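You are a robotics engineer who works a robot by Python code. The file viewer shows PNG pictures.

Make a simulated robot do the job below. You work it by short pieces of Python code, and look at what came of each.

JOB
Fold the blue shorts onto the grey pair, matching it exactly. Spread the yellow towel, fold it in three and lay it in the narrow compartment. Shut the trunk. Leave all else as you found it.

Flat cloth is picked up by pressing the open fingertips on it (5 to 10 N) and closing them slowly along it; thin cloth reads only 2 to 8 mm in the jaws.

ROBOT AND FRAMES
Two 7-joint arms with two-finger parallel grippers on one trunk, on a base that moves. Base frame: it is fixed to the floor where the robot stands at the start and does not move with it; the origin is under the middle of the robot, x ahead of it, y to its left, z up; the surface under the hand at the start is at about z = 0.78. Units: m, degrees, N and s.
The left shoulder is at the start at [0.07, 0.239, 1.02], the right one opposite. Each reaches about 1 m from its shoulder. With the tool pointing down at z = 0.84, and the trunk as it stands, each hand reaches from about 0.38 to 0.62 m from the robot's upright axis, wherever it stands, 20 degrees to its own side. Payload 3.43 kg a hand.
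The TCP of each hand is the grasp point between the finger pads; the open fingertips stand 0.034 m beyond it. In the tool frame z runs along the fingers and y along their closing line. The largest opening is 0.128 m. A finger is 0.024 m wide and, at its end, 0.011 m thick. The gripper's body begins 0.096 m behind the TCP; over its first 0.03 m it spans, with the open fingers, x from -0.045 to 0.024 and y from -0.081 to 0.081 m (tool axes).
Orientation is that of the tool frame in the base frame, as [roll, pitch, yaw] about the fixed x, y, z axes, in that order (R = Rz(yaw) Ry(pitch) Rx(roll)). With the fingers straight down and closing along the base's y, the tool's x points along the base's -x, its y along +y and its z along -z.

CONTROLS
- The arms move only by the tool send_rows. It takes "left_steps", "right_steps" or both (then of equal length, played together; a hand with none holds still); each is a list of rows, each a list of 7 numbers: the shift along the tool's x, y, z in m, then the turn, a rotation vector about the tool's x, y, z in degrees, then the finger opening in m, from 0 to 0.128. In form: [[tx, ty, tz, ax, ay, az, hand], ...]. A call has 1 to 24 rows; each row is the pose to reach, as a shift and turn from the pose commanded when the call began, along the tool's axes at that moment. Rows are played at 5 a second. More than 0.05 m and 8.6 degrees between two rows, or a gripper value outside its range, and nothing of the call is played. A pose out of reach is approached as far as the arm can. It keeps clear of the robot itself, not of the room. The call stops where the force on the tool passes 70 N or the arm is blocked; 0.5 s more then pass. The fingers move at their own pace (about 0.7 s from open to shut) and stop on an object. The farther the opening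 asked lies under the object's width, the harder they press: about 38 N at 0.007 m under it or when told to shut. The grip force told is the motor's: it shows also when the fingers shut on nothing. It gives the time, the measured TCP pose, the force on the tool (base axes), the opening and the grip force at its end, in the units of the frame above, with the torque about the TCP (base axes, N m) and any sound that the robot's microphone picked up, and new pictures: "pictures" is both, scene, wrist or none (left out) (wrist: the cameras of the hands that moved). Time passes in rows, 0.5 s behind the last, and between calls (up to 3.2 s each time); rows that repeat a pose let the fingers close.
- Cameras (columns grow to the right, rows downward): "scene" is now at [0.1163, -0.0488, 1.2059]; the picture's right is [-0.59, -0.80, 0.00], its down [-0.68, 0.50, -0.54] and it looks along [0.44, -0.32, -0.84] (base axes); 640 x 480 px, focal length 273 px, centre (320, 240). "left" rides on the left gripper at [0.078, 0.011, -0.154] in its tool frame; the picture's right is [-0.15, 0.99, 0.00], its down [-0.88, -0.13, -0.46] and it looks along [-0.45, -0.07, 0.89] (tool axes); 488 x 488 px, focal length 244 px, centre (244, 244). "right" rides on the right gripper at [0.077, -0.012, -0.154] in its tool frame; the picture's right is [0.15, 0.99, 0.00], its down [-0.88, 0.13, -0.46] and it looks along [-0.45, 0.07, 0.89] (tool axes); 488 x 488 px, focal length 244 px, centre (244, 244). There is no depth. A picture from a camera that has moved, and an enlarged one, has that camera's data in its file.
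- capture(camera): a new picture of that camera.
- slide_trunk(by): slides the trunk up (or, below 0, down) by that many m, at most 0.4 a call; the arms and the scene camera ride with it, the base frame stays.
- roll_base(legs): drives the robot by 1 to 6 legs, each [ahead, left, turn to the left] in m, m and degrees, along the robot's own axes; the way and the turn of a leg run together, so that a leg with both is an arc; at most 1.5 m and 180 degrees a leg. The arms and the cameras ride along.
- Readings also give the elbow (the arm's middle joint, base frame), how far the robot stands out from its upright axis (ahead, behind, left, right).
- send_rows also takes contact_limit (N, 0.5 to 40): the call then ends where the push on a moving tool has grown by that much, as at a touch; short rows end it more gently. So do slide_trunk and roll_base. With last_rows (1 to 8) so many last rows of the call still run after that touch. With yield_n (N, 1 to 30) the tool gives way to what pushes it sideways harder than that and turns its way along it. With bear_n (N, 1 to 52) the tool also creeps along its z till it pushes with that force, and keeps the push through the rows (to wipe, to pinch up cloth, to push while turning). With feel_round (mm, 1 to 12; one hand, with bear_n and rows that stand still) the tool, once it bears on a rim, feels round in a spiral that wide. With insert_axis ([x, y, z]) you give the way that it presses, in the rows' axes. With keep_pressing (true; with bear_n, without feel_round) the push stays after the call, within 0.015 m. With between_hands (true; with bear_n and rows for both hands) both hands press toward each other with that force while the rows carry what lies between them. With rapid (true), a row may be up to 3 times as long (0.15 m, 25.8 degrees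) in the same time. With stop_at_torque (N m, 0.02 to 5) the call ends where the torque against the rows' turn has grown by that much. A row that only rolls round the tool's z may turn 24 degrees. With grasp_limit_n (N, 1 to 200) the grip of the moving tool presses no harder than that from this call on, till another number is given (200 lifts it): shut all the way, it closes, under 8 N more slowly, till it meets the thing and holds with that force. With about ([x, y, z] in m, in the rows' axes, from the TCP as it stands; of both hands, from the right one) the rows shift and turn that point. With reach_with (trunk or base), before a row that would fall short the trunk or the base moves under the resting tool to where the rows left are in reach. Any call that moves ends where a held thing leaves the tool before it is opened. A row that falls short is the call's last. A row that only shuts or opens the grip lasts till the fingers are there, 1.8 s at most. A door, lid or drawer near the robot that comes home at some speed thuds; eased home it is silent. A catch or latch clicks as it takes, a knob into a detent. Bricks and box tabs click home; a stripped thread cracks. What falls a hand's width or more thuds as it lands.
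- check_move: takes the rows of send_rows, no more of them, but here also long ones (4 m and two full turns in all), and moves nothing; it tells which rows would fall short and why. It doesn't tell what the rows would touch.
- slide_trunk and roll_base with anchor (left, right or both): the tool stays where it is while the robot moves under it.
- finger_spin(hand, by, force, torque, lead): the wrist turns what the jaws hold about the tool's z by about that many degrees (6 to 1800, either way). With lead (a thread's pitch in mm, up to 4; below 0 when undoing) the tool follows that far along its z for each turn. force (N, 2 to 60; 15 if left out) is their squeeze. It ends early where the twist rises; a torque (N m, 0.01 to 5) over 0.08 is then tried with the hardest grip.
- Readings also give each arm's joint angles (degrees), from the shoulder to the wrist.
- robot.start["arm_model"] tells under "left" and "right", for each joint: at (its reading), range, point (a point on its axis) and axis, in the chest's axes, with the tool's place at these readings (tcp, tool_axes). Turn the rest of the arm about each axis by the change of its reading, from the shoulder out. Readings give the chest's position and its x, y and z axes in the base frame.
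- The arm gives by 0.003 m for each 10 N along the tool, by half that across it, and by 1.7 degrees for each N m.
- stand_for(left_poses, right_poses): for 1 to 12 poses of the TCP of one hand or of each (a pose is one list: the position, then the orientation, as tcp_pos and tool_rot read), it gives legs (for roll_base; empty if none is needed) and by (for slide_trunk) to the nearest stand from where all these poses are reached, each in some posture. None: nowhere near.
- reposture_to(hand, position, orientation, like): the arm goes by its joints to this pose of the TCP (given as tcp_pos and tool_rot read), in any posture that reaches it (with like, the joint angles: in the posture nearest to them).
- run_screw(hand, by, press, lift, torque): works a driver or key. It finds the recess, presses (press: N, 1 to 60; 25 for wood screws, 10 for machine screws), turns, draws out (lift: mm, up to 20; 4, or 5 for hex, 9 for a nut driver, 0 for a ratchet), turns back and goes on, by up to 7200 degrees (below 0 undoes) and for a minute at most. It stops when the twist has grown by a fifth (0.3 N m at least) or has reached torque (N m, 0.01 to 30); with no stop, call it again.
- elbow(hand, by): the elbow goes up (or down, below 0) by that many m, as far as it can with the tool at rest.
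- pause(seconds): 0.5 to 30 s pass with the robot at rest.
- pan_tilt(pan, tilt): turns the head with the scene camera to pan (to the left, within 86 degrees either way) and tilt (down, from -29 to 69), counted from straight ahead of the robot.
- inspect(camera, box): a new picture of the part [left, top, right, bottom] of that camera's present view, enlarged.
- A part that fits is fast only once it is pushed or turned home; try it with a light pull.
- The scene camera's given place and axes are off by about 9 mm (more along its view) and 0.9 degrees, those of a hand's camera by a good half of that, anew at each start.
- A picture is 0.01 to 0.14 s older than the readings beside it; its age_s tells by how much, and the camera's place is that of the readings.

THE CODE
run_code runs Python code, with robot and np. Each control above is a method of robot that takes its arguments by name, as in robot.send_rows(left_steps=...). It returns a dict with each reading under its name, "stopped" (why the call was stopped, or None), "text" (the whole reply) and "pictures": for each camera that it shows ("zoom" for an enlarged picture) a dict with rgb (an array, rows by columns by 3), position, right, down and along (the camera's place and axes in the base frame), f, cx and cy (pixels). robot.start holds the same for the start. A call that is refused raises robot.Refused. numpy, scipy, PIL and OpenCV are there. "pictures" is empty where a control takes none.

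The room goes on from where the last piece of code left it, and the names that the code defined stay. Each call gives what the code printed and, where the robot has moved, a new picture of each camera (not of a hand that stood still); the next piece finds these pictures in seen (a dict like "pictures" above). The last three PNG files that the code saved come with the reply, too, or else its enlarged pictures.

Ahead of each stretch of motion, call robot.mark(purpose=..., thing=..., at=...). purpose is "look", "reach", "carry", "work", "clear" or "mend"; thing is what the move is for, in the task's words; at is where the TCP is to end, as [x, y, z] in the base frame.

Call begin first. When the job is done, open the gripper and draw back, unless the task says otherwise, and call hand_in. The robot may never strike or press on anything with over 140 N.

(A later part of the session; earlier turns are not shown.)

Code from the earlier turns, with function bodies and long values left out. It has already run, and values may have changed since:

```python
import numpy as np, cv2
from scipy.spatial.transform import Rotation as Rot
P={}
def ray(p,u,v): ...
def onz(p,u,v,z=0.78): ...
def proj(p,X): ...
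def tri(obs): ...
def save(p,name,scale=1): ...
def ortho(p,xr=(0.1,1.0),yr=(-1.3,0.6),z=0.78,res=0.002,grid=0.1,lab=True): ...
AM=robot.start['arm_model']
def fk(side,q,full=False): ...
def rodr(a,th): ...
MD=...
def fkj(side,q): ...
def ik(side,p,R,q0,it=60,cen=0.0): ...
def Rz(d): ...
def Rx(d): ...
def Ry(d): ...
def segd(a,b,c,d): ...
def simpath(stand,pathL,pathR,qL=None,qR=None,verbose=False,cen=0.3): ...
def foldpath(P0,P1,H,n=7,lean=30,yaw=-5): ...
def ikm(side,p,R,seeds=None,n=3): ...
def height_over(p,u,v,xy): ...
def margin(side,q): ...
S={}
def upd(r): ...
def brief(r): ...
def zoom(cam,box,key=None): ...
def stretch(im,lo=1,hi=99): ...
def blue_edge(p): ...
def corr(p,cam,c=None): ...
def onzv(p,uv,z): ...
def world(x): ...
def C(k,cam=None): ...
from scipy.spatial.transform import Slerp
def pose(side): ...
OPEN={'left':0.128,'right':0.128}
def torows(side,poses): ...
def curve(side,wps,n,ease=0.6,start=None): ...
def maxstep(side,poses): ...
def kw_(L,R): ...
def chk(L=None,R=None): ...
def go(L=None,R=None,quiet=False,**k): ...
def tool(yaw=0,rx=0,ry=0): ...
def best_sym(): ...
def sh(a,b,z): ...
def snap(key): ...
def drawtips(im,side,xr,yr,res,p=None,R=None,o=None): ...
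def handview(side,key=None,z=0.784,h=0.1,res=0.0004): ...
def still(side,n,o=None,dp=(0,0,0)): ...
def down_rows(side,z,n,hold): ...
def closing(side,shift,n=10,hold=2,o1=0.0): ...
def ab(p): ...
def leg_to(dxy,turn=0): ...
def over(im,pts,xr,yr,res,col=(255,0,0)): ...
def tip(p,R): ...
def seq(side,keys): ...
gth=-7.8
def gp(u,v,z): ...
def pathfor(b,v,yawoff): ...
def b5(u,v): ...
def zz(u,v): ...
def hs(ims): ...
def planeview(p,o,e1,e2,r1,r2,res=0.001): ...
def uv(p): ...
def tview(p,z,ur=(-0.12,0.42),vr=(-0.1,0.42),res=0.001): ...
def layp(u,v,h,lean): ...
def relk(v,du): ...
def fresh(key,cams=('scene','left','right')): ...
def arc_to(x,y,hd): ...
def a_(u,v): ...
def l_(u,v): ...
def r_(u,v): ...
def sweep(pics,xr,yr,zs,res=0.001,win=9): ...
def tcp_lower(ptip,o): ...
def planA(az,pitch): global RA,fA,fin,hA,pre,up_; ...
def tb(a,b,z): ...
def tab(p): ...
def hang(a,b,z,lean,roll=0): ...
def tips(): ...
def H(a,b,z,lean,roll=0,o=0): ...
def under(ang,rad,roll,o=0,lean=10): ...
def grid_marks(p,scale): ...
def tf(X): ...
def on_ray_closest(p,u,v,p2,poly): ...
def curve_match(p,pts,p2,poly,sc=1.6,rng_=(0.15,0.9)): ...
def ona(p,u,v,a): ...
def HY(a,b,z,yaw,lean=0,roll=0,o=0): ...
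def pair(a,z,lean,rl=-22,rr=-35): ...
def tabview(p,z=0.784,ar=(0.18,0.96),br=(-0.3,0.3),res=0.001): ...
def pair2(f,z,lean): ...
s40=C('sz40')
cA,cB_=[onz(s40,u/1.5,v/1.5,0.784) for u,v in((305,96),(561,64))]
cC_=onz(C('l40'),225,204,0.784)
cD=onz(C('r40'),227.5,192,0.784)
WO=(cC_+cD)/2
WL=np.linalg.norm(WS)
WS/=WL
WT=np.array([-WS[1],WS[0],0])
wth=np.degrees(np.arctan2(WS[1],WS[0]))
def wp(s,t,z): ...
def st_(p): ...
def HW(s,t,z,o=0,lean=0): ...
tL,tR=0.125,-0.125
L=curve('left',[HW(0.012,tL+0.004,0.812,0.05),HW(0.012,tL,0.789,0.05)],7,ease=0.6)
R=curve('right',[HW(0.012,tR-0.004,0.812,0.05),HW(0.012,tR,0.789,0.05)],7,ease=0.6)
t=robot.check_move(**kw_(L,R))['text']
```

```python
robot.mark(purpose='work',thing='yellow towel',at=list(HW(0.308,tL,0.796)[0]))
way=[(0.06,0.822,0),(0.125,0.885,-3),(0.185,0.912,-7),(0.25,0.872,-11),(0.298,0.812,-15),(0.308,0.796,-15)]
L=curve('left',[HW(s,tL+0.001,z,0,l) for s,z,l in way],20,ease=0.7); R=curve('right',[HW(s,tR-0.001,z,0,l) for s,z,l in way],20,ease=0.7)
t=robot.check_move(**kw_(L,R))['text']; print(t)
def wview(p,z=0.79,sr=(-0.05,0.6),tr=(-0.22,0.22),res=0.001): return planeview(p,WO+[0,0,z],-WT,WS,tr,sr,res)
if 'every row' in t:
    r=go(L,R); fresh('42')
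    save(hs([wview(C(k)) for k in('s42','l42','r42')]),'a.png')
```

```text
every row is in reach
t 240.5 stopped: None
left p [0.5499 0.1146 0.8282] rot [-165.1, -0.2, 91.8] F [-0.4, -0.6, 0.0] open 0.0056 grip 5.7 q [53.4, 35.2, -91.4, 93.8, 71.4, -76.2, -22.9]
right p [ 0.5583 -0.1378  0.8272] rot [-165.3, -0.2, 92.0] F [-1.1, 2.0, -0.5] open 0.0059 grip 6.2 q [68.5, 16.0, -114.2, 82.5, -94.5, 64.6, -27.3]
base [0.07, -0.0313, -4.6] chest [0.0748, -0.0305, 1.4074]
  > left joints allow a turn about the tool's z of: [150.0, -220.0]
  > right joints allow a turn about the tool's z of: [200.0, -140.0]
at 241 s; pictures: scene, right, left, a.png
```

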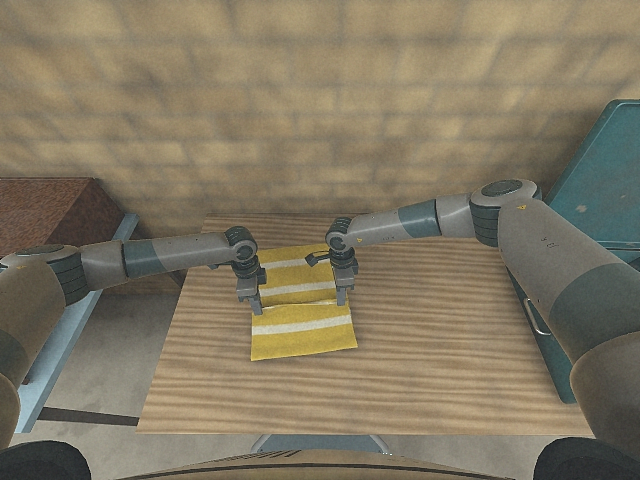

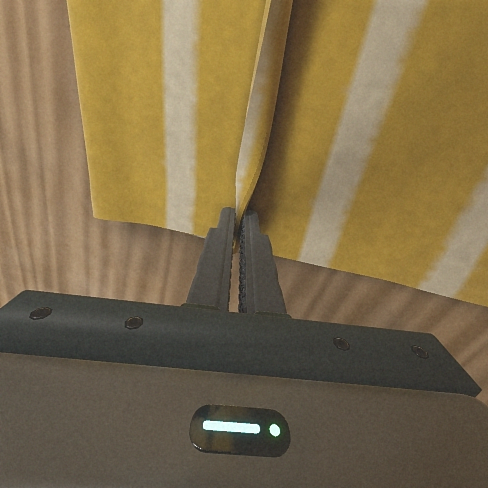

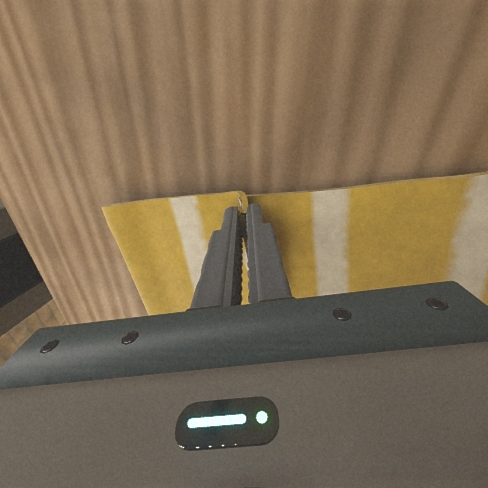

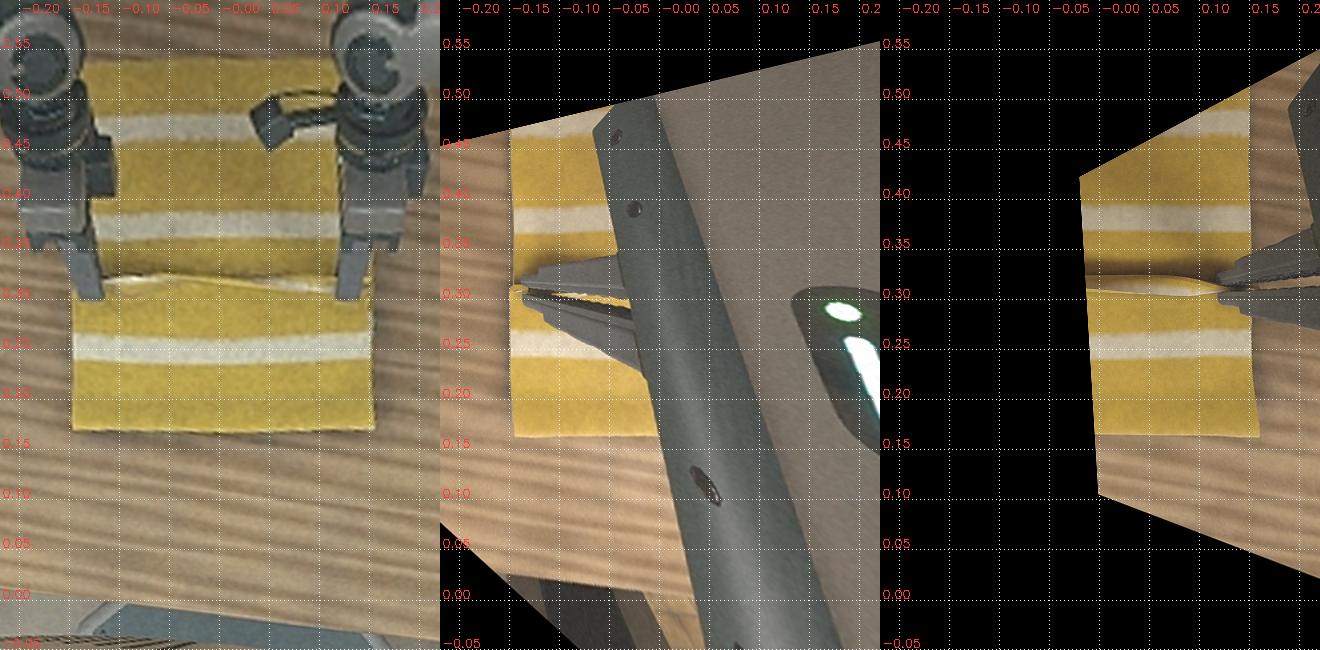

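```python
fresh('k1')
print(tips())
```

```text
[array([0.5412, 0.1144, 0.7953]), array([ 0.5497, -0.138 ,  0.7943])]
at 241 s; pictures: none, as the robot has not moved
```

```python
from PIL import Image
Image.fromarray(P['sk1']['rgb']).save('a.png')
Image.fromarray(np.hstack([P['lk1']['rgb'],P['rk1']['rgb']])).save('b.png')
Image.fromarray(wview(C('sk1'))).save('c.png')
print([st_(x) for x in tips()], S['left_ft_force'],S['right_ft_force'],S['left_opening'],S['right_opening'],OPEN)
print(WO,WS,WT)
```

```text
[array([0.3101, 0.1261, 0.7953]), array([ 0.3101, -0.1265,  0.7943])] [-0.4, -0.6, 0.0] [-1.1, 2.0, -0.5] 0.0056 0.0059 {'left': np.float64(0.0), 'right': np.float64(0.0)}
[ 0.2355 -0.022   0.    ] [0.9994 0.0336 0.    ] [-0.0336  0.9994  0.    ]
at 241 s; pictures: a.png, b.png, c.png
```

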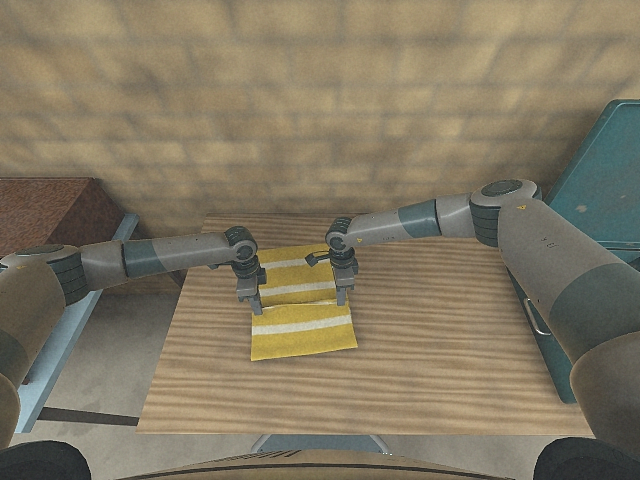

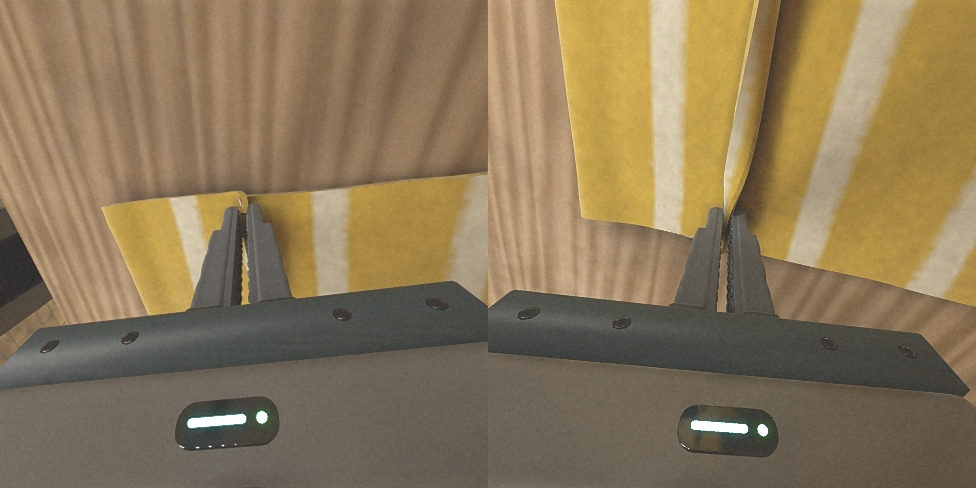

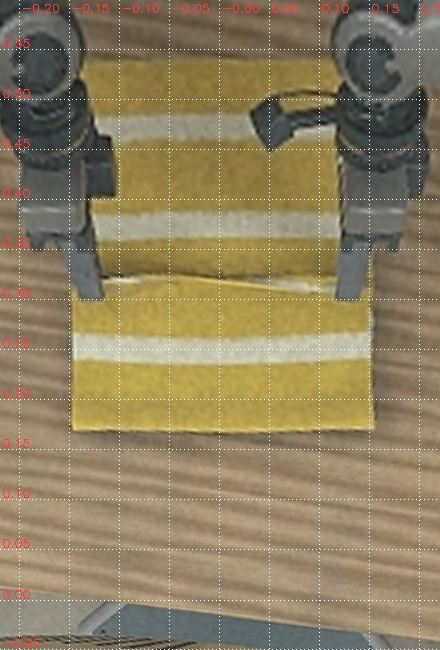

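```python
def relpath(side,t):
    ks=[(4,)+HW(0.328,t,0.7955,0.036,-10),(4,)+HW(0.375,t,0.798,0.036,-5),(2,)+HW(0.40,t,0.825,0.04,0)]
    a=seq(side,ks)
    b=curve(side,[HW(0.45,t,0.90,0.05,0),HW(0.50,t,0.965,0.05,0)],7,start=a[-1],ease=0.5)
    return a+b
Lp,Rp=relpath('left',tL),relpath('right',tR)
chk(Lp,Rp)
bx,by,hd=S['robot x, y, heading']
qL,qR=S['left_joint angles'],S['right_joint angles']
for h in (1.33,1.30,1.27,1.24):
    pl=[HW(0.53,tL,0.783)[:2],HW(0.45,tL,0.88)[:2],HW(0.35,tL,0.92)[:2],HW(0.21,tL,0.80,0,15)[:2],HW(0.15,tL,0.80,0,5)[:2]]
    pr=[HW(0.53,tR,0.783)[:2],HW(0.45,tR,0.88)[:2],HW(0.35,tR,0.92)[:2],HW(0.21,tR,0.80,0,15)[:2],HW(0.15,tR,0.80,0,5)[:2]]
    w,d,q=simpath((bx,by,hd,h),pl,pr,qL,qR,verbose=(h==1.27)); print(h,w,d)
print(S['chest position'])
```

```text
left max step [0.031 2.5  ]
right max step [0.031 2.5  ]
every row is in reach
1.33 0.00014174613002450526 0.24988612683236366
1.3 0.0006056867969972239 0.24963761981173097
0 left [ 68.  30. -87.  75.  74. -78. -37.] 0.0 elbow [0.53 0.36 1.13]
0 right [ 75.   9. -98.  58. -97.  73. -45.] 0.0 elbow [ 0.53 -0.34  1.16]
1 left [ 78.  38. -92. 100.  79. -83. -21.] 0.0 elbow [0.52 0.41 1.2 ]
1 right [  84.   19. -100.   87.  -95.   78.  -27.] 0.0 elbow [ 0.52 -0.42  1.22]
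2 left [ 84.  43. -96. 121.  81. -84.  -5.] 0.0 elbow [0.51 0.44 1.23]
2 right [  88.   25. -101.  110.  -95.   79.  -11.] 0.0 elbow [ 0.51 -0.46  1.26]
3 left [  59.   40. -104.  142.   35.  -95.   22.] 0.0063 elbow [0.47 0.43 1.08]
3 right [  69.   26. -112.  135. -139.   88.   20.] 0.0001 elbow [ 0.47 -0.46  1.12]
4 left [  60.   38. -105.  142.   46.  -92.   24.] 0.0187 elbow [0.48 0.42 1.08]
4 right [  68.   26. -110.  138. -130.   88.   21.] 0.0001 elbow [ 0.47 -0.46  1.11]
1.27 0.018747139646772635 0.2410839785998653
1.24 0.03463777760815 0.23389482289309646
[0.0748, -0.0305, 1.4074]
at 241 s; pictures: scene
```

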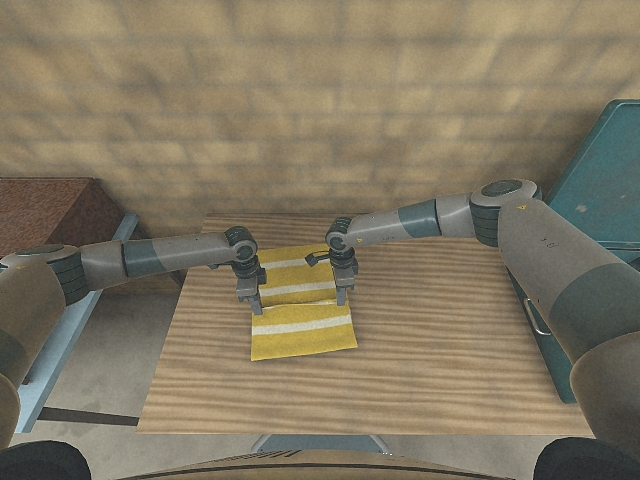

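```python
def relpath(side,t):
    ks=[(4,)+HW(0.328,t,0.7955,0.036,-10),(4,)+HW(0.375,t,0.798,0.036,-5),(2,)+HW(0.40,t,0.82,0.04,0)]
    a=seq(side,ks)
    b=curve(side,[HW(0.46,t,0.875,0.05,0),HW(0.525,t,0.915,0.05,0)],6,start=a[-1],ease=0.5)
    return a+b
Lp,Rp=relpath('left',tL),relpath('right',tR)
txt=robot.check_move(**kw_(Lp,Rp))['text']; print(txt)
if 'every row' in txt:
    robot.mark(purpose='clear',thing='yellow towel',at=[float(x) for x in Lp[-1][0]])
    go(Lp,Rp)
    fresh('k2')
    save(wview(C('sk2')),'c.png')
```

```text
every row is in reach
t 244.6 stopped: None
left p [0.7552 0.1206 0.9491] rot [179.8, 0.1, 91.9] F [0.0, 0.0, 0.2] open 0.0496 grip 0.0 q [67.8, 31.1, -86.6, 78.8, 72.4, -78.1, -34.4]
right p [ 0.7643 -0.129   0.9486] rot [-179.8, 0.3, 91.9] F [-0.3, 0.2, -0.6] open 0.05 grip 0.0 q [78.9, 8.9, -107.7, 61.4, -91.0, 68.0, -42.0]
base [0.07, -0.0313, -4.6] chest [0.076, -0.0304, 1.4083]
  > left joints allow a turn about the tool's z of: [140.0, -270.0]
  > right joints allow a turn about the tool's z of: [210.0, -120.0]
at 245 s; pictures: scene, right, left, c.png
```

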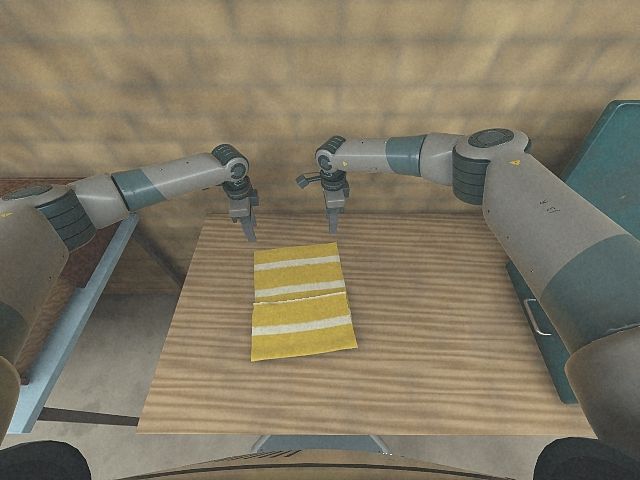

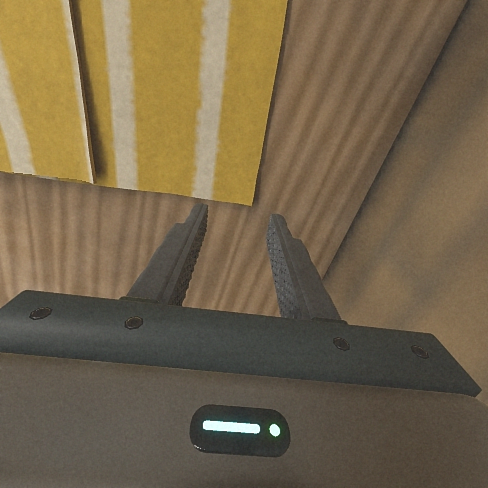

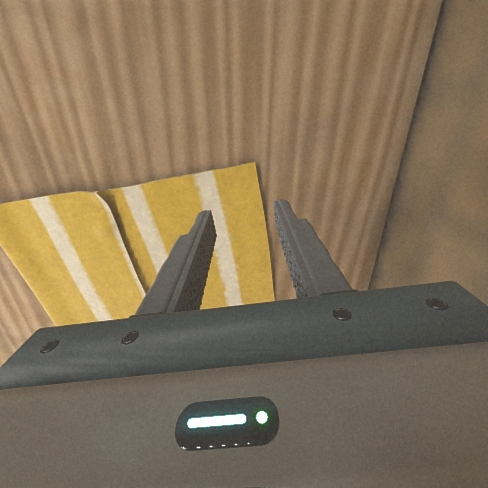

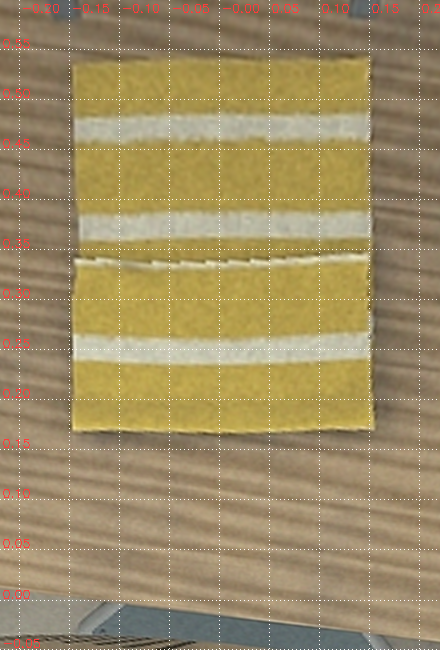

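```python
z1=zoom('left',[40,150,200,310],'lz1'); z2=zoom('right',[20,80,160,220],'rz1'); z3=zoom('scene',[235,260,375,365],'sz1')
save(z1,'a.png'); save(z2,'b.png'); save(z3,'c.png')
print(z1['rgb'].shape)
```

```text
(488, 488, 3)
at 245 s; pictures: a.png, b.png, c.png
```

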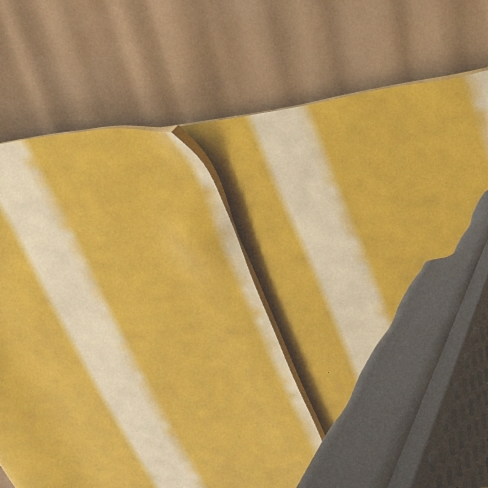

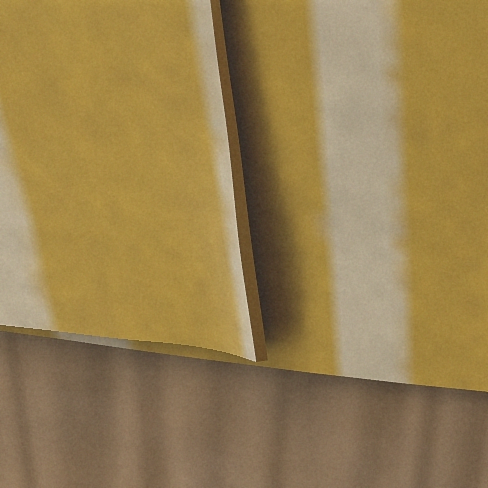

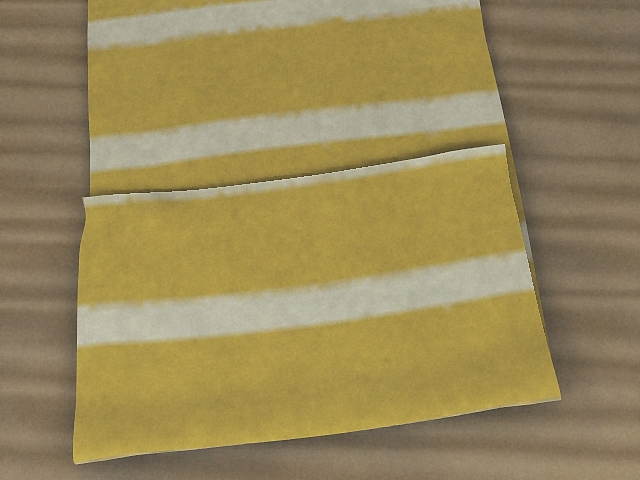

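```python
a=wview(C('lk2'),z=0.784,sr=(0.25,0.6),tr=(-0.22,0.22)); b=wview(C('rk2'),z=0.784,sr=(0.25,0.6),tr=(-0.22,0.22))
save(np.vstack([a,b]),'a.png',1.4)
print(st_(onz(C('lk2'),256,162,0.784)), st_(onz(C('rk2'),253,205,0.784)))
print(st_(onz(C('lk2'),97.5,191.5,0.792)), st_(onz(C('rk2'),94,183,0.792)))
```

```text
[0.5452 0.1504 0.784 ] [ 0.5483 -0.1506  0.784 ]
[0.3368 0.1459 0.792 ] [ 0.3415 -0.1485  0.792 ]
at 245 s; pictures: a.png
```

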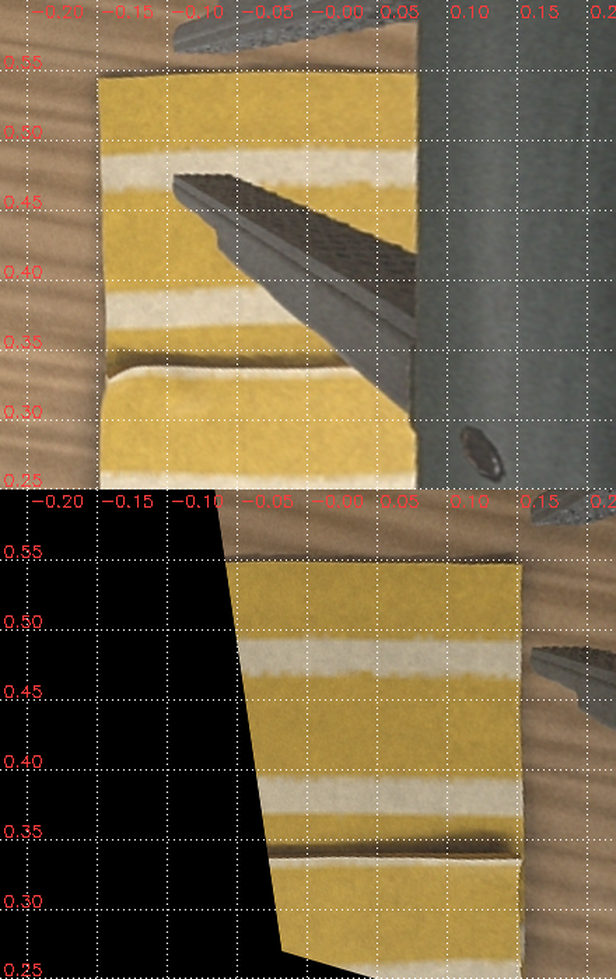

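```python
robot.mark(purpose='reach',thing='yellow towel',at=[float(x) for x in HW(0.535,tL,0.783)[0]])
r=robot.slide_trunk(by=-0.08); upd(r)
print([st_(x) for x in tips()],S['chest position'])
Lp=curve('left',[HW(0.534,tL,0.81,0.05),HW(0.534,tL,0.789,0.05)],5); Rp=curve('right',[HW(0.536,tR,0.81,0.05),HW(0.536,tR,0.789,0.05)],5)
txt=robot.check_move(**kw_(Lp,Rp))['text']; print(txt)
if 'every row' in txt:
    go(Lp,Rp,quiet=True)
    print([st_(x) for x in tips()],S['left_ft_force'],S['right_ft_force'])
    go(still('left',5),still('right',5),bear_n=6)
    print([st_(x) for x in tips()])
```

```text
[array([0.5247, 0.1258, 0.8357]), array([ 0.5253, -0.1249,  0.8346])] [0.0752, -0.0304, 1.3286]
every row is in reach
[array([0.5339, 0.1251, 0.7877]), array([ 0.5358, -0.1247,  0.7893])] [0.3, 0.3, 0.2] [-0.8, 1.3, -0.4]
t 249.1 stopped: None
left p [0.7649 0.1206 0.817 ] rot [180.0, 0.0, 92.0] F [0.6, 0.8, 5.7] open 0.0492 grip 0.1 q [64.2, 27.5, -86.9, 69.9, 71.0, -73.9, -39.0]
right p [ 0.7756 -0.1289  0.8169] rot [-179.6, -0.1, 92.0] F [-1.1, 0.2, 6.5] open 0.05 grip 0.7 q [73.6, 4.7, -107.7, 49.4, -90.5, 65.2, -49.3]
base [0.07, -0.0313, -4.6] chest [0.0741, -0.0304, 1.3288]
  > left joints allow a turn about the tool's z of: [130.0, -220.0]
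  > right joints allow a turn about the tool's z of: [220.0, -120.0]
[array([0.5339, 0.1248, 0.783 ]), array([ 0.536 , -0.1249,  0.7829])]
at 249 s; pictures: scene, right, left
```

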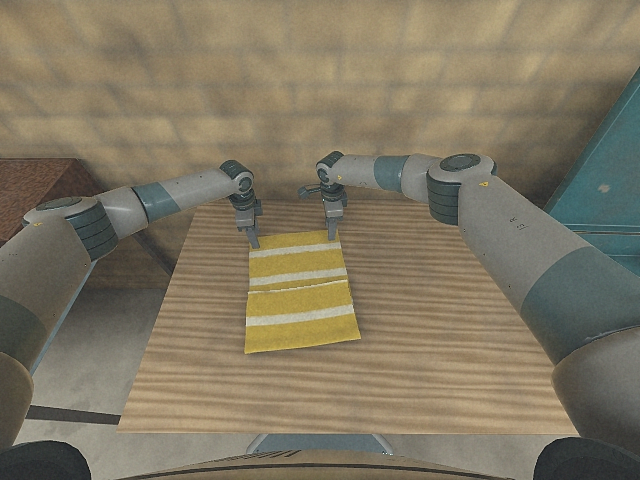

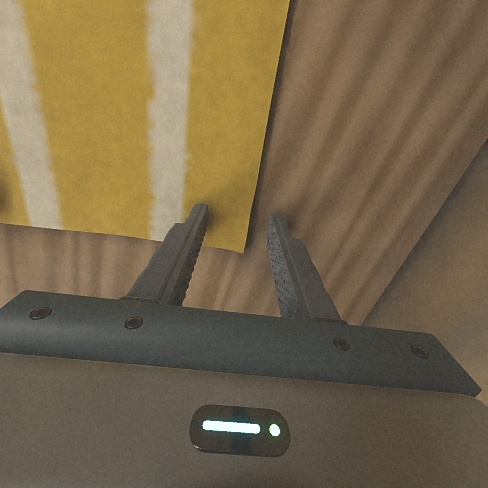

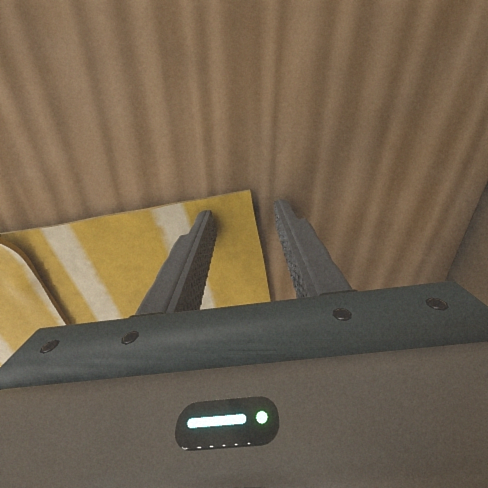

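```python
go(closing('left',-0.021*WS),closing('right',-0.021*WS),bear_n=6)
print([st_(x) for x in tips()])
fresh('k3')
save(hs([zoom('left',[180,140,310,270])['rgb'],zoom('right',[180,140,310,270])['rgb']]),'a.png')
```

```text
t 251.7 stopped: None
left p [0.7451 0.1195 0.8175] rot [179.6, 0.2, 91.9] F [2.2, -0.6, 5.6] open 0.0059 grip 9.4 q [63.5, 29.7, -87.1, 75.6, 69.4, -74.1, -35.2]
right p [ 0.7553 -0.1287  0.8173] rot [179.8, -0.3, 91.9] F [1.8, 1.8, 6.4] open 0.0044 grip 38.2 q [74.4, 7.8, -108.8, 57.9, -92.8, 63.8, -43.2]
base [0.07, -0.0313, -4.7] chest [0.0745, -0.0304, 1.3286]
  > left joints allow a turn about the tool's z of: [140.0, -260.0]
  > right joints allow a turn about the tool's z of: [220.0, -120.0]
[array([0.5143, 0.1242, 0.7835]), array([ 0.5161, -0.1239,  0.7833])]
at 252 s; pictures: scene, right, left, a.png
```

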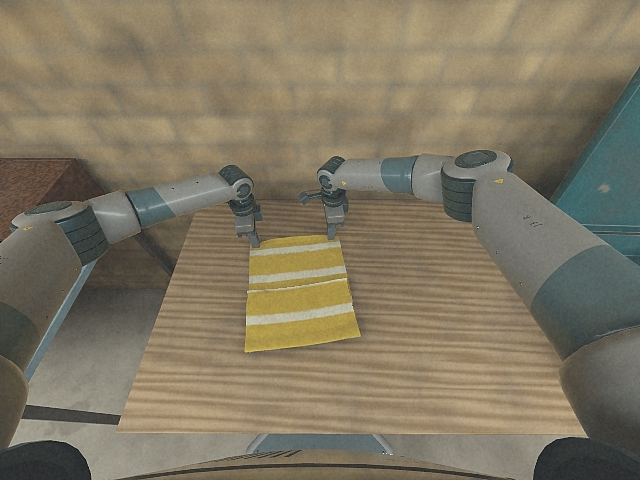

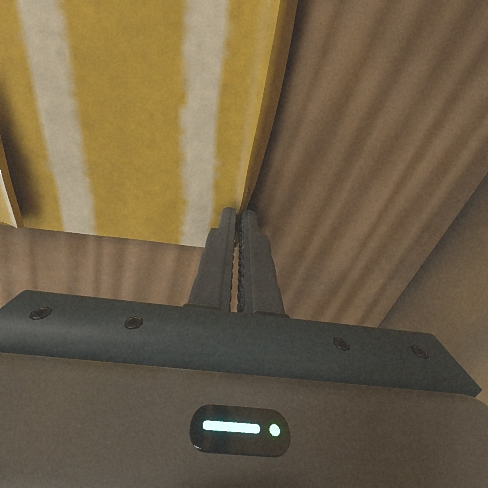

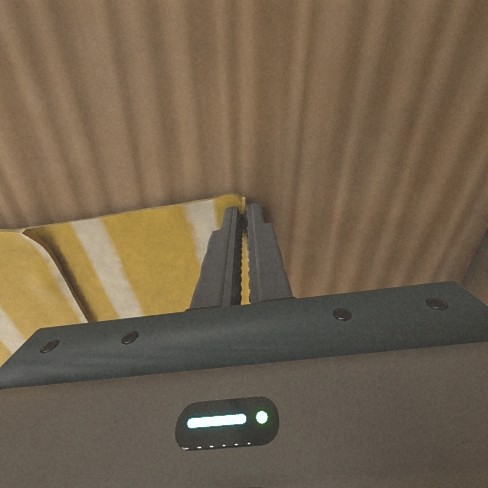

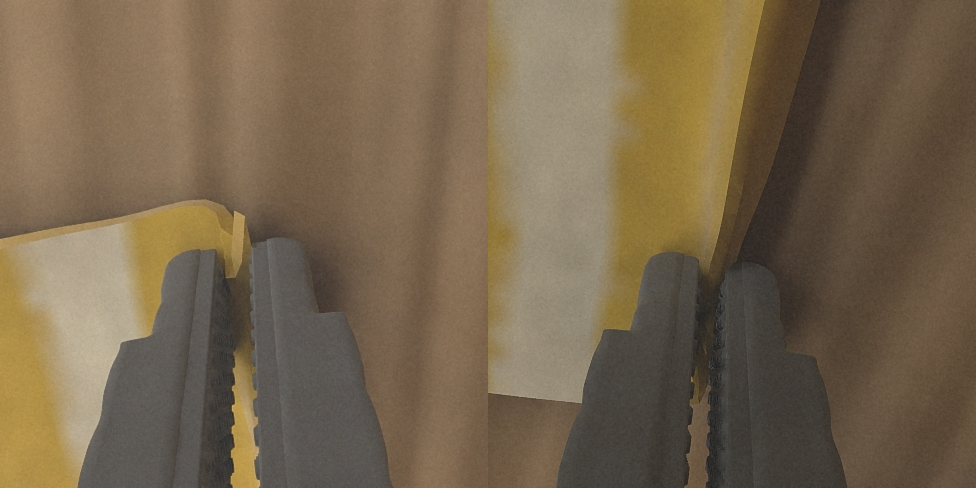

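```python
def fold2(side,t):
    w=[(0.503,0.818,0),(0.455,0.868,0),(0.40,0.898,3),(0.35,0.905,6),(0.30,0.89,10),(0.25,0.852,13),(0.218,0.818,15),(0.206,0.801,15)]
    return curve(side,[HW(s,t,z,0,l) for s,z,l in w],22,ease=0.6)
Lp,Rp=fold2('left',0.1245),fold2('right',-0.1245)
Lp=[(p,R,0.0) for p,R,o in Lp]; Rp=[(p,R,0.0) for p,R,o in Rp]
txt=robot.check_move(**kw_(Lp,Rp))['text']; print(txt, maxstep('left',Lp))
if 'every row' in txt:
    robot.mark(purpose='work',thing='yellow towel',at=[float(x) for x in Lp[-1][0]])
    go(Lp,Rp)
    print([st_(x) for x in tips()])
    fresh('k4'); save(wview(C('sk4')),'c.png')
```

```text
every row is in reach (np.float64(0.025259418461160022), np.float64(1.801804818423211))
t 256.8 stopped: None
left p [0.4271 0.1088 0.8326] rot [165.4, -0.4, 92.1] F [0.6, -1.4, 1.0] open 0.0044 grip 37.7 q [48.1, 40.5, -101.1, 137.3, 26.3, -93.9, 16.6]
right p [ 0.4351 -0.1404  0.8324] rot [165.7, 0.3, 91.7] F [-0.5, 0.7, 0.8] open 0.0041 grip 37.6 q [70.2, 22.1, -122.6, 130.0, -144.6, 80.7, 25.9]
base [0.07, -0.0313, -4.6] chest [0.0733, -0.0306, 1.3277]
  > left joints allow a turn about the tool's z of: [220.0, -250.0]
  > right joints allow a turn about the tool's z of: [200.0, -220.0]
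[array([0.2045, 0.1246, 0.7997]), array([ 0.2039, -0.1252,  0.7995])]
at 257 s; pictures: scene, right, left, c.png
```

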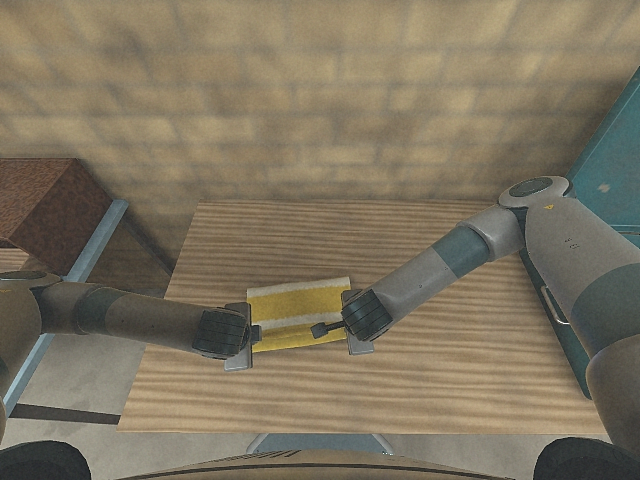

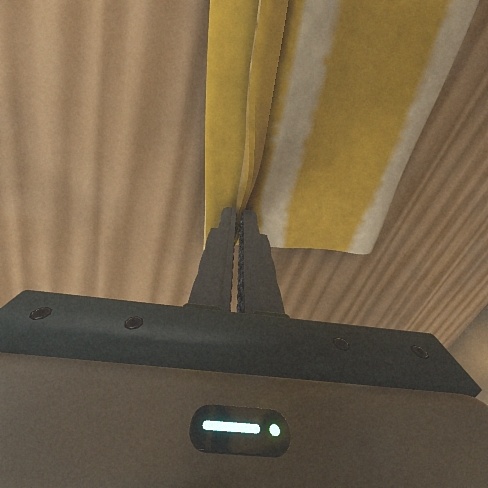

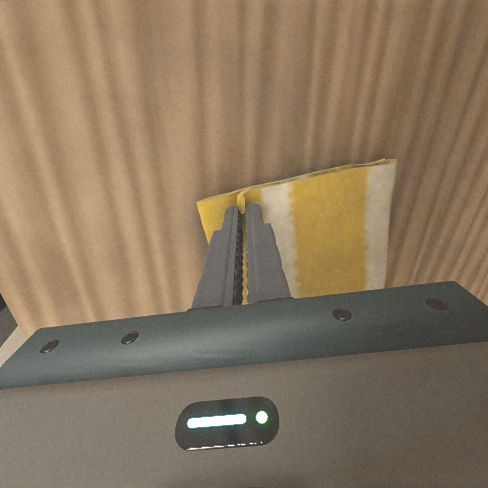

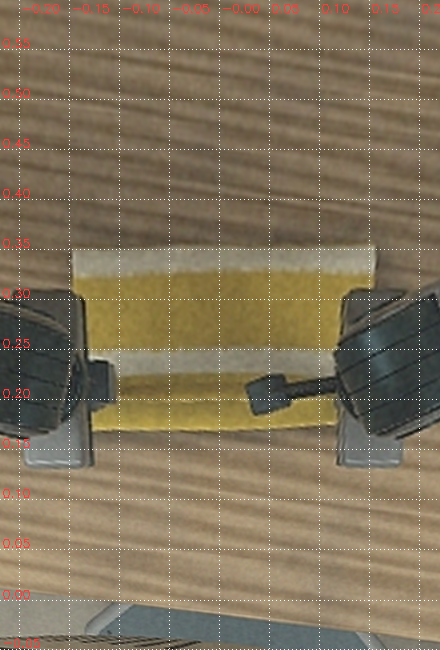

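```python
print({k:v for k,v in S.items() if 'stand' in k or 'trunk' in k})
print(AM['left']['range'],AM['right']['range'])
def PK(side,c,ang,half,z,o=0,tilt=8):
    """pair pose: c centre xy, ang = heading of the left hand as seen from the centre (deg), tilt = body leaning outward"""
    sg=1 if side=='left' else -1
    d=np.array([np.cos(np.radians(ang)),np.sin(np.radians(ang)),0])
    R=Rz(ang-90)@Rx(-sg*tilt)@tool(0)
    return (tip(np.r_[c[:2],z]+sg*half*d,R),R,o)
p,R,o=PK('left',wp(0.262,0,0),90+wth,0.138,0.79); print(p,R[:,2],R[:,0])
qL,qR=S['left_joint angles'],S['right_joint angles']
bx,by,hd=S['robot x, y, heading']
c0=wp(0.262,0,0)
def lerp_path(side,a,b,n):
    sl=Slerp([0,1],Rot.from_matrix([a[1],b[1]])); return [(a[0]+(b[0]-a[0])*f,sl(f).as_matrix()) for f in np.linspace(0,1,n+1)[1:]]
pl=lerp_path('left',HW(0.15,tL,0.82),PK('left',c0,90+wth,0.138,0.83),6)+[PK('left',c0,90+wth,0.138,0.785)[:2]]
pr=lerp_path('right',HW(0.15,tR,0.82),PK('right',c0,90+wth,0.138,0.83),6)+[PK('right',c0,90+wth,0.138,0.785)[:2]]
w,d,q1=simpath((bx,by,hd,1.328),pl,pr,qL,qR,verbose=True); print(w,d)
```

```text
{'trunk travel left (down, up)': [-0.808, 0.132], 'stands out': [0.54, 0.3, 0.57, 0.45]}
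[[-66.0, 170.0], [-23.0, 147.0], [-147.0, 147.0], [2.0, 144.0], [-164.0, 164.0], [-115.0, 115.0], [-172.0, 172.0]] [[-66.0, 170.0], [-23.0, 147.0], [-147.0, 147.0], [2.0, 144.0], [-164.0, 164.0], [-115.0, 115.0], [-172.0, 172.0]]
[0.4926 0.1294 0.8237] [ 0.0047 -0.1391 -0.9903] [-0.9994 -0.0336  0.    ]
0 left [ 52.  43. -97. 137.  48. -87.  27.] 0.0001 elbow [0.44 0.45 1.12]
0 right [  65.   28. -108.  130. -128.   81.   -4.] 0.0001 elbow [ 0.45 -0.48  1.16]
1 left [ 53.  45. -95. 135.  51. -85.  38.] 0.0001 elbow [0.44 0.46 1.13]
1 right [  63.   30. -105.  128. -127.   81.  -23.] 0.0001 elbow [ 0.44 -0.49  1.15]
2 left [ 53.  46. -92. 133.  53. -82.  49.] 0.0001 elbow [0.43 0.47 1.14]
2 right [  63.   32. -103.  126. -126.   79.  -42.] 0.0001 elbow [ 0.44 -0.5   1.15]
3 left [ 53.  48. -90. 131.  55. -80.  60.] 0.0001 elbow [0.43 0.48 1.14]
3 right [  63.   33. -101.  124. -124.   77.  -61.] 0.0001 elbow [ 0.43 -0.51  1.16]
4 left [ 52.  49. -87. 129.  56. -79.  72.] 0.0001 elbow [0.42 0.48 1.14]
4 right [  64.   34.  -99.  121. -121.   75.  -80.] 0.0001 elbow [ 0.43 -0.51  1.16]
5 left [ 51.  50. -84. 127.  57. -78.  84.] 0.0 elbow [0.42 0.49 1.14]
5 right [  65.   34.  -99.  118. -118.   72.  -99.] 0.0 elbow [ 0.44 -0.51  1.17]
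6 left [ 46.  48. -84. 122.  52. -75.  81.] 0.0 elbow [0.4  0.48 1.12]
6 right [  60.   33.  -99.  113. -121.   70. -101.] 0.0 elbow [ 0.43 -0.51  1.14]
9.571988615981889e-05 0.2600174114092671
at 257 s; pictures: none, as the robot has not moved
```

```python
def lid_dist(p):
    # signed distance in front of the open lid's rim plane (only where the lid is)
    u,v=uv(p); z=p[2]
    a=np.array([0.347,0.885]); b=np.array([0.433,1.296]); d=b-a
    f=np.clip(np.dot([u,z]-a,d)/d.dot(d),0,1); q=a+f*d
    dv=max(0,-0.05-v,v-0.635)
    return np.hypot(np.linalg.norm([u,z]-q),dv)
def armpts(side,stand,q):
    bx,by,hd,h=stand; pp,RR,pts,J=fkj(side,q); Rb=Rz(hd); Cc=np.array([bx,by,h])
    K=[pts[1],pts[3],pts[5],pp-0.1*RR[:,2]]
    out=[]
    for i in range(3):
        for f in np.linspace(0,1,6): out.append(Rb@(K[i]+(K[i+1]-K[i])*f)+Cc)
    return np.array(out)
cT=gp(0.12,0.49,0)
def margin(q,side):
    rg=MD[side]['rg']; return np.min(np.minimum(q-rg[:,0],rg[:,1]-q))
res=[]
for hd_ in (-25,-35,-45,-55):
  for x in (-0.12,-0.06,0.0):
    for y in (-0.80,-0.87,-0.94,-1.0):
      for h in (1.33,1.42):
        # relative motion done at the towel: lift, turn to the final relative pose, then lower
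        cl=Rz(hd_).T@(cT-[x,y,0]); al=gth-hd_
        c0l=Rz(hd).T@(c0-[bx,by,0]); a0=90+wth-hd
        pl=[];pr=[]
        for f in np.linspace(0.2,1,5):
            c=Rz(hd_)@(c0l+(cl-c0l)*f)+[x,y,0]; a=hd_+a0+(al-a0)*f
            pl.append(PK('left',c,a,0.117,0.99+(h-1.33))[:2]); pr.append(PK('right',c,a,0.117,0.99+(h-1.33))[:2])
        w1,d1,q=simpath((x,y,hd_,h),pl,pr,q1['left'],q1['right'])
        m1=min(margin(q[s],s) for s in q); ld1=min(lid_dist(p) for s in q for p in armpts(s,(x,y,hd_,h),q[s]))
        w2,d2,q=simpath((x,y,hd_,h),[PK('left',cT,gth,0.117,0.795)[:2]],[PK('right',cT,gth,0.117,0.795)[:2]],q['left'],q['right'])
        m2=min(margin(q[s],s) for s in q); ld=min(lid_dist(p) for s in q for p in armpts(s,(x,y,hd_,h),q[s]))
        if max(w1,w2)<0.002: res.append((hd_,x,y,h,round(min(d1,d2),3),round(m1),round(m2),round(ld1,3),round(ld,3),round(np.hypot(x-0.16,y+1.3),2)))
for r_ in res: print(r_)
```

```text
(-25, -0.12, -0.94, 1.33, np.float64(0.271), 10, 24, np.float64(0.138), np.float64(0.098), np.float64(0.46))
(-25, -0.12, -0.94, 1.42, np.float64(0.235), 10, 13, np.float64(0.157), np.float64(0.099), np.float64(0.46))
(-25, -0.12, -1.0, 1.33, np.float64(0.271), 11, 26, np.float64(0.138), np.float64(0.098), np.float64(0.41))
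(-25, -0.12, -1.0, 1.42, np.float64(0.268), 11, 24, np.float64(0.157), np.float64(0.098), np.float64(0.41))
(-25, -0.06, -0.87, 1.33, np.float64(0.271), 2, 14, np.float64(0.138), np.float64(0.098), np.float64(0.48))
(-35, -0.12, -0.87, 1.33, np.float64(0.271), 20, 28, np.float64(0.138), np.float64(0.098), np.float64(0.51))
(-35, -0.12, -0.94, 1.33, np.float64(0.271), 18, 32, np.float64(0.138), np.float64(0.098), np.float64(0.46))
(-35, -0.12, -0.94, 1.42, np.float64(0.271), 18, 28, np.float64(0.157), np.float64(0.098), np.float64(0.46))
(-35, -0.12, -1.0, 1.33, np.float64(0.271), 18, 32, np.float64(0.138), np.float64(0.098), np.float64(0.41))
(-35, -0.12, -1.0, 1.42, np.float64(0.271), 18, 27, np.float64(0.157), np.float64(0.098), np.float64(0.41))
(-35, -0.06, -0.8, 1.33, np.float64(0.271), 14, 15, np.float64(0.138), np.float64(0.098), np.float64(0.55))
(-35, -0.06, -0.87, 1.33, np.float64(0.271), 9, 24, np.float64(0.138), np.float64(0.098), np.float64(0.48))
(-35, -0.06, -0.87, 1.42, np.float64(0.271), 9, 24, np.float64(0.157), np.float64(0.098), np.float64(0.48))
(-35, -0.06, -0.94, 1.33, np.float64(0.271), 7, 22, np.float64(0.138), np.float64(0.098), np.float64(0.42))
(-35, -0.06, -0.94, 1.42, np.float64(0.271), 7, 22, np.float64(0.157), np.float64(0.098), np.float64(0.42))
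(-35, -0.06, -1.0, 1.33, np.float64(0.271), 7, 23, np.float64(0.138), np.float64(0.098), np.float64(0.37))
(-35, -0.06, -1.0, 1.42, np.float64(0.271), 7, 21, np.float64(0.157), np.float64(0.098), np.float64(0.37))
(-35, 0.0, -0.8, 1.33, np.float64(0.271), 5, 19, np.float64(0.138), np.float64(0.098), np.float64(0.52))
(-35, 0.0, -0.8, 1.42, np.float64(0.271), 5, 8, np.float64(0.157), np.float64(0.099), np.float64(0.52))
(-45, -0.12, -0.8, 1.33, np.float64(0.271), 28, 31, np.float64(0.138), np.float64(0.098), np.float64(0.57))
(-45, -0.12, -0.87, 1.33, np.float64(0.271), 27, 39, np.float64(0.138), np.float64(0.098), np.float64(0.51))
(-45, -0.12, -0.87, 1.42, np.float64(0.271), 27, 34, np.float64(0.157), np.float64(0.098), np.float64(0.51))
(-45, -0.12, -0.94, 1.33, np.float64(0.271), 25, 32, np.float64(0.138), np.float64(0.098), np.float64(0.46))
(-45, -0.12, -0.94, 1.42, np.float64(0.271), 25, 31, np.float64(0.157), np.float64(0.098), np.float64(0.46))
(-45, -0.12, -1.0, 1.33, np.float64(0.271), 24, 26, np.float64(0.138), np.float64(0.098), np.float64(0.41))
(-45, -0.12, -1.0, 1.42, np.float64(0.271), 24, 26, np.float64(0.157), np.float64(0.098), np.float64(0.41))
(-45, -0.06, -0.8, 1.33, np.float64(0.271), 21, 34, np.float64(0.138), np.float64(0.098), np.float64(0.55))
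(-45, -0.06, -0.8, 1.42, np.float64(0.271), 21, 26, np.float64(0.157), np.float64(0.098), np.float64(0.55))
(-45, -0.06, -0.87, 1.33, np.float64(0.271), 17, 31, np.float64(0.138), np.float64(0.098), np.float64(0.48))
(-45, -0.06, -0.87, 1.42, np.float64(0.271), 17, 28, np.float64(0.157), np.float64(0.098), np.float64(0.48))
(-45, -0.06, -0.94, 1.33, np.float64(0.271), 14, 29, np.float64(0.134), np.float64(0.098), np.float64(0.42))
(-45, -0.06, -0.94, 1.42, np.float64(0.271), 14, 25, np.float64(0.157), np.float64(0.098), np.float64(0.42))
(-45, -0.06, -1.0, 1.33, np.float64(0.271), 14, 28, np.float64(0.125), np.float64(0.098), np.float64(0.37))
(-45, -0.06, -1.0, 1.42, np.float64(0.271), 14, 24, np.float64(0.156), np.float64(0.098), np.float64(0.37))
(-45, 0.0, -0.8, 1.33, np.float64(0.271), 12, 26, np.float64(0.132), np.float64(0.098), np.float64(0.52))
(-45, 0.0, -0.8, 1.42, np.float64(0.271), 12, 27, np.float64(0.157), np.float64(0.098), np.float64(0.52))
(-45, 0.0, -0.87, 1.33, np.float64(0.271), 7, 22, np.float64(0.1), np.float64(0.098), np.float64(0.46))
(-45, 0.0, -0.87, 1.42, np.float64(0.271), 7, 22, np.float64(0.135), np.float64(0.098), np.float64(0.46))
(-45, 0.0, -0.94, 1.33, np.float64(0.271), 4, 20, np.float64(0.078), np.float64(0.085), np.float64(0.39))
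(-45, 0.0, -0.94, 1.42, np.float64(0.271), 4, 19, np.float64(0.119), np.float64(0.098), np.float64(0.39))
(-45, 0.0, -1.0, 1.33, np.float64(0.271), 4, 19, np.float64(0.066), np.float64(0.072), np.float64(0.34))
(-45, 0.0, -1.0, 1.42, np.float64(0.271), 4, 18, np.float64(0.111), np.float64(0.098), np.float64(0.34))
(-55, -0.12, -0.8, 1.33, np.float64(0.271), 29, 33, np.float64(0.138), np.float64(0.098), np.float64(0.57))
(-55, -0.12, -0.8, 1.42, np.float64(0.271), 29, 31, np.float64(0.157), np.float64(0.098), np.float64(0.57))
(-55, -0.12, -0.87, 1.33, np.float64(0.271), 29, 28, np.float64(0.138), np.float64(0.098), np.float64(0.51))
(-55, -0.12, -0.87, 1.42, np.float64(0.271), 29, 27, np.float64(0.157), np.float64(0.098), np.float64(0.51))
(-55, -0.12, -0.94, 1.33, np.float64(0.271), 22, 23, np.float64(0.138), np.float64(0.098), np.float64(0.46))
(-55, -0.12, -0.94, 1.42, np.float64(0.271), 22, 22, np.float64(0.157), np.float64(0.098), np.float64(0.46))
(-55, -0.12, -1.0, 1.33, np.float64(0.271), 15, 17, np.float64(0.138), np.float64(0.098), np.float64(0.41))
(-55, -0.12, -1.0, 1.42, np.float64(0.271), 15, 17, np.float64(0.157), np.float64(0.098), np.float64(0.41))
(-55, -0.06, -0.8, 1.33, np.float64(0.271), 29, 40, np.float64(0.138), np.float64(0.098), np.float64(0.55))
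(-55, -0.06, -0.8, 1.42, np.float64(0.271), 29, 36, np.float64(0.157), np.float64(0.098), np.float64(0.55))
(-55, -0.06, -0.87, 1.33, np.float64(0.271), 24, 35, np.float64(0.124), np.float64(0.098), np.float64(0.48))
(-55, -0.06, -0.87, 1.42, np.float64(0.271), 24, 31, np.float64(0.154), np.float64(0.098), np.float64(0.48))
(-55, -0.06, -0.94, 1.33, np.float64(0.271), 21, 29, np.float64(0.109), np.float64(0.098), np.float64(0.42))
(-55, -0.06, -0.94, 1.42, np.float64(0.271), 21, 28, np.float64(0.141), np.float64(0.098), np.float64(0.42))
(-55, -0.06, -1.0, 1.33, np.float64(0.271), 19, 22, np.float64(0.105), np.float64(0.098), np.float64(0.37))
(-55, -0.06, -1.0, 1.42, np.float64(0.271), 19, 23, np.float64(0.137), np.float64(0.098), np.float64(0.37))
(-55, 0.0, -0.8, 1.33, np.float64(0.271), 19, 33, np.float64(0.096), np.float64(0.098), np.float64(0.52))
(-55, 0.0, -0.8, 1.42, np.float64(0.271), 19, 31, np.float64(0.13), np.float64(0.098), np.float64(0.52))
(-55, 0.0, -0.87, 1.33, np.float64(0.271), 14, 28, np.float64(0.069), np.float64(0.076), np.float64(0.46))
(-55, 0.0, -0.87, 1.42, np.float64(0.271), 14, 26, np.float64(0.112), np.float64(0.098), np.float64(0.46))
(-55, 0.0, -0.94, 1.33, np.float64(0.271), 11, 25, np.float64(0.052), np.float64(0.057), np.float64(0.39))
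(-55, 0.0, -0.94, 1.42, np.float64(0.271), 11, 23, np.float64(0.1), np.float64(0.091), np.float64(0.39))
(-55, 0.0, -1.0, 1.33, np.float64(0.271), 10, 24, np.float64(0.044), np.float64(0.048), np.float64(0.34))
(-55, 0.0, -1.0, 1.42, np.float64(0.271), 10, 21, np.float64(0.095), np.float64(0.079), np.float64(0.34))
at 257 s; pictures: none, as the robot has not moved
```

```python
c0=wp(0.263,0,0)
def rel2(side,t):
    ks=[(4,)+HW(0.187,t,0.7995,0.036,10),(4,)+HW(0.145,t,0.801,0.036,5),(2,)+HW(0.135,t,0.822,0.04,0)]
    a=seq(side,ks)
    end=PK(side,c0,90+wth,0.14,0.84,0.05,9)
    Rm=Slerp([0,1],Rot.from_matrix([a[-1][1],end[1]]))(0.35).as_matrix()
    mid=(tip(wp(0.17,t*1.04,0.858),Rm),Rm,0.045)
    b=curve(side,[mid,end],14,start=a[-1],ease=0.35)
    return a+b
Lp,Rp=rel2('left',0.1245),rel2('right',-0.1245)
print(maxstep('left',Lp),maxstep('right',Rp))
txt=robot.check_move(**kw_(Lp,Rp))['text']; print(txt)
if 'every row' in txt:
    robot.mark(purpose='reach',thing='yellow towel',at=[float(x) for x in Lp[-1][0]])
    go(Lp,Rp)
    fresh('k5')
    save(hs([wview(C('sk5'),sr=(0.08,0.45)),]),'c.png',1.5)
```

```text
(np.float64(0.011766813315562362), np.float64(7.714070394674892)) (np.float64(0.012066693621172669), np.float64(7.714070394674892))
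every row is in reach
t 262.6 stopped: None
left p [0.4936 0.1325 0.8739] rot [-170.6, -0.1, -178.3] F [0.8, -0.1, -1.0] open 0.0496 grip 0.0 q [41.5, 50.1, -70.9, 128.8, 56.3, -83.5, 78.8]
right p [ 0.5036 -0.1584  0.8739] rot [170.7, 0.5, -177.9] F [-1.1, 9.9, 1.2] open 0.0503 grip 0.0 q [87.5, 27.6, -126.6, 120.1, -114.8, 50.2, -86.2]
base [0.07, -0.0313, -4.6] chest [0.0736, -0.0306, 1.3277]
  > left joints allow a turn about the tool's z of: [280.0, -120.0]
  > right joints allow a turn about the tool's z of: [300.0, -100.0]
at 263 s; pictures: scene, right, left, c.png
```

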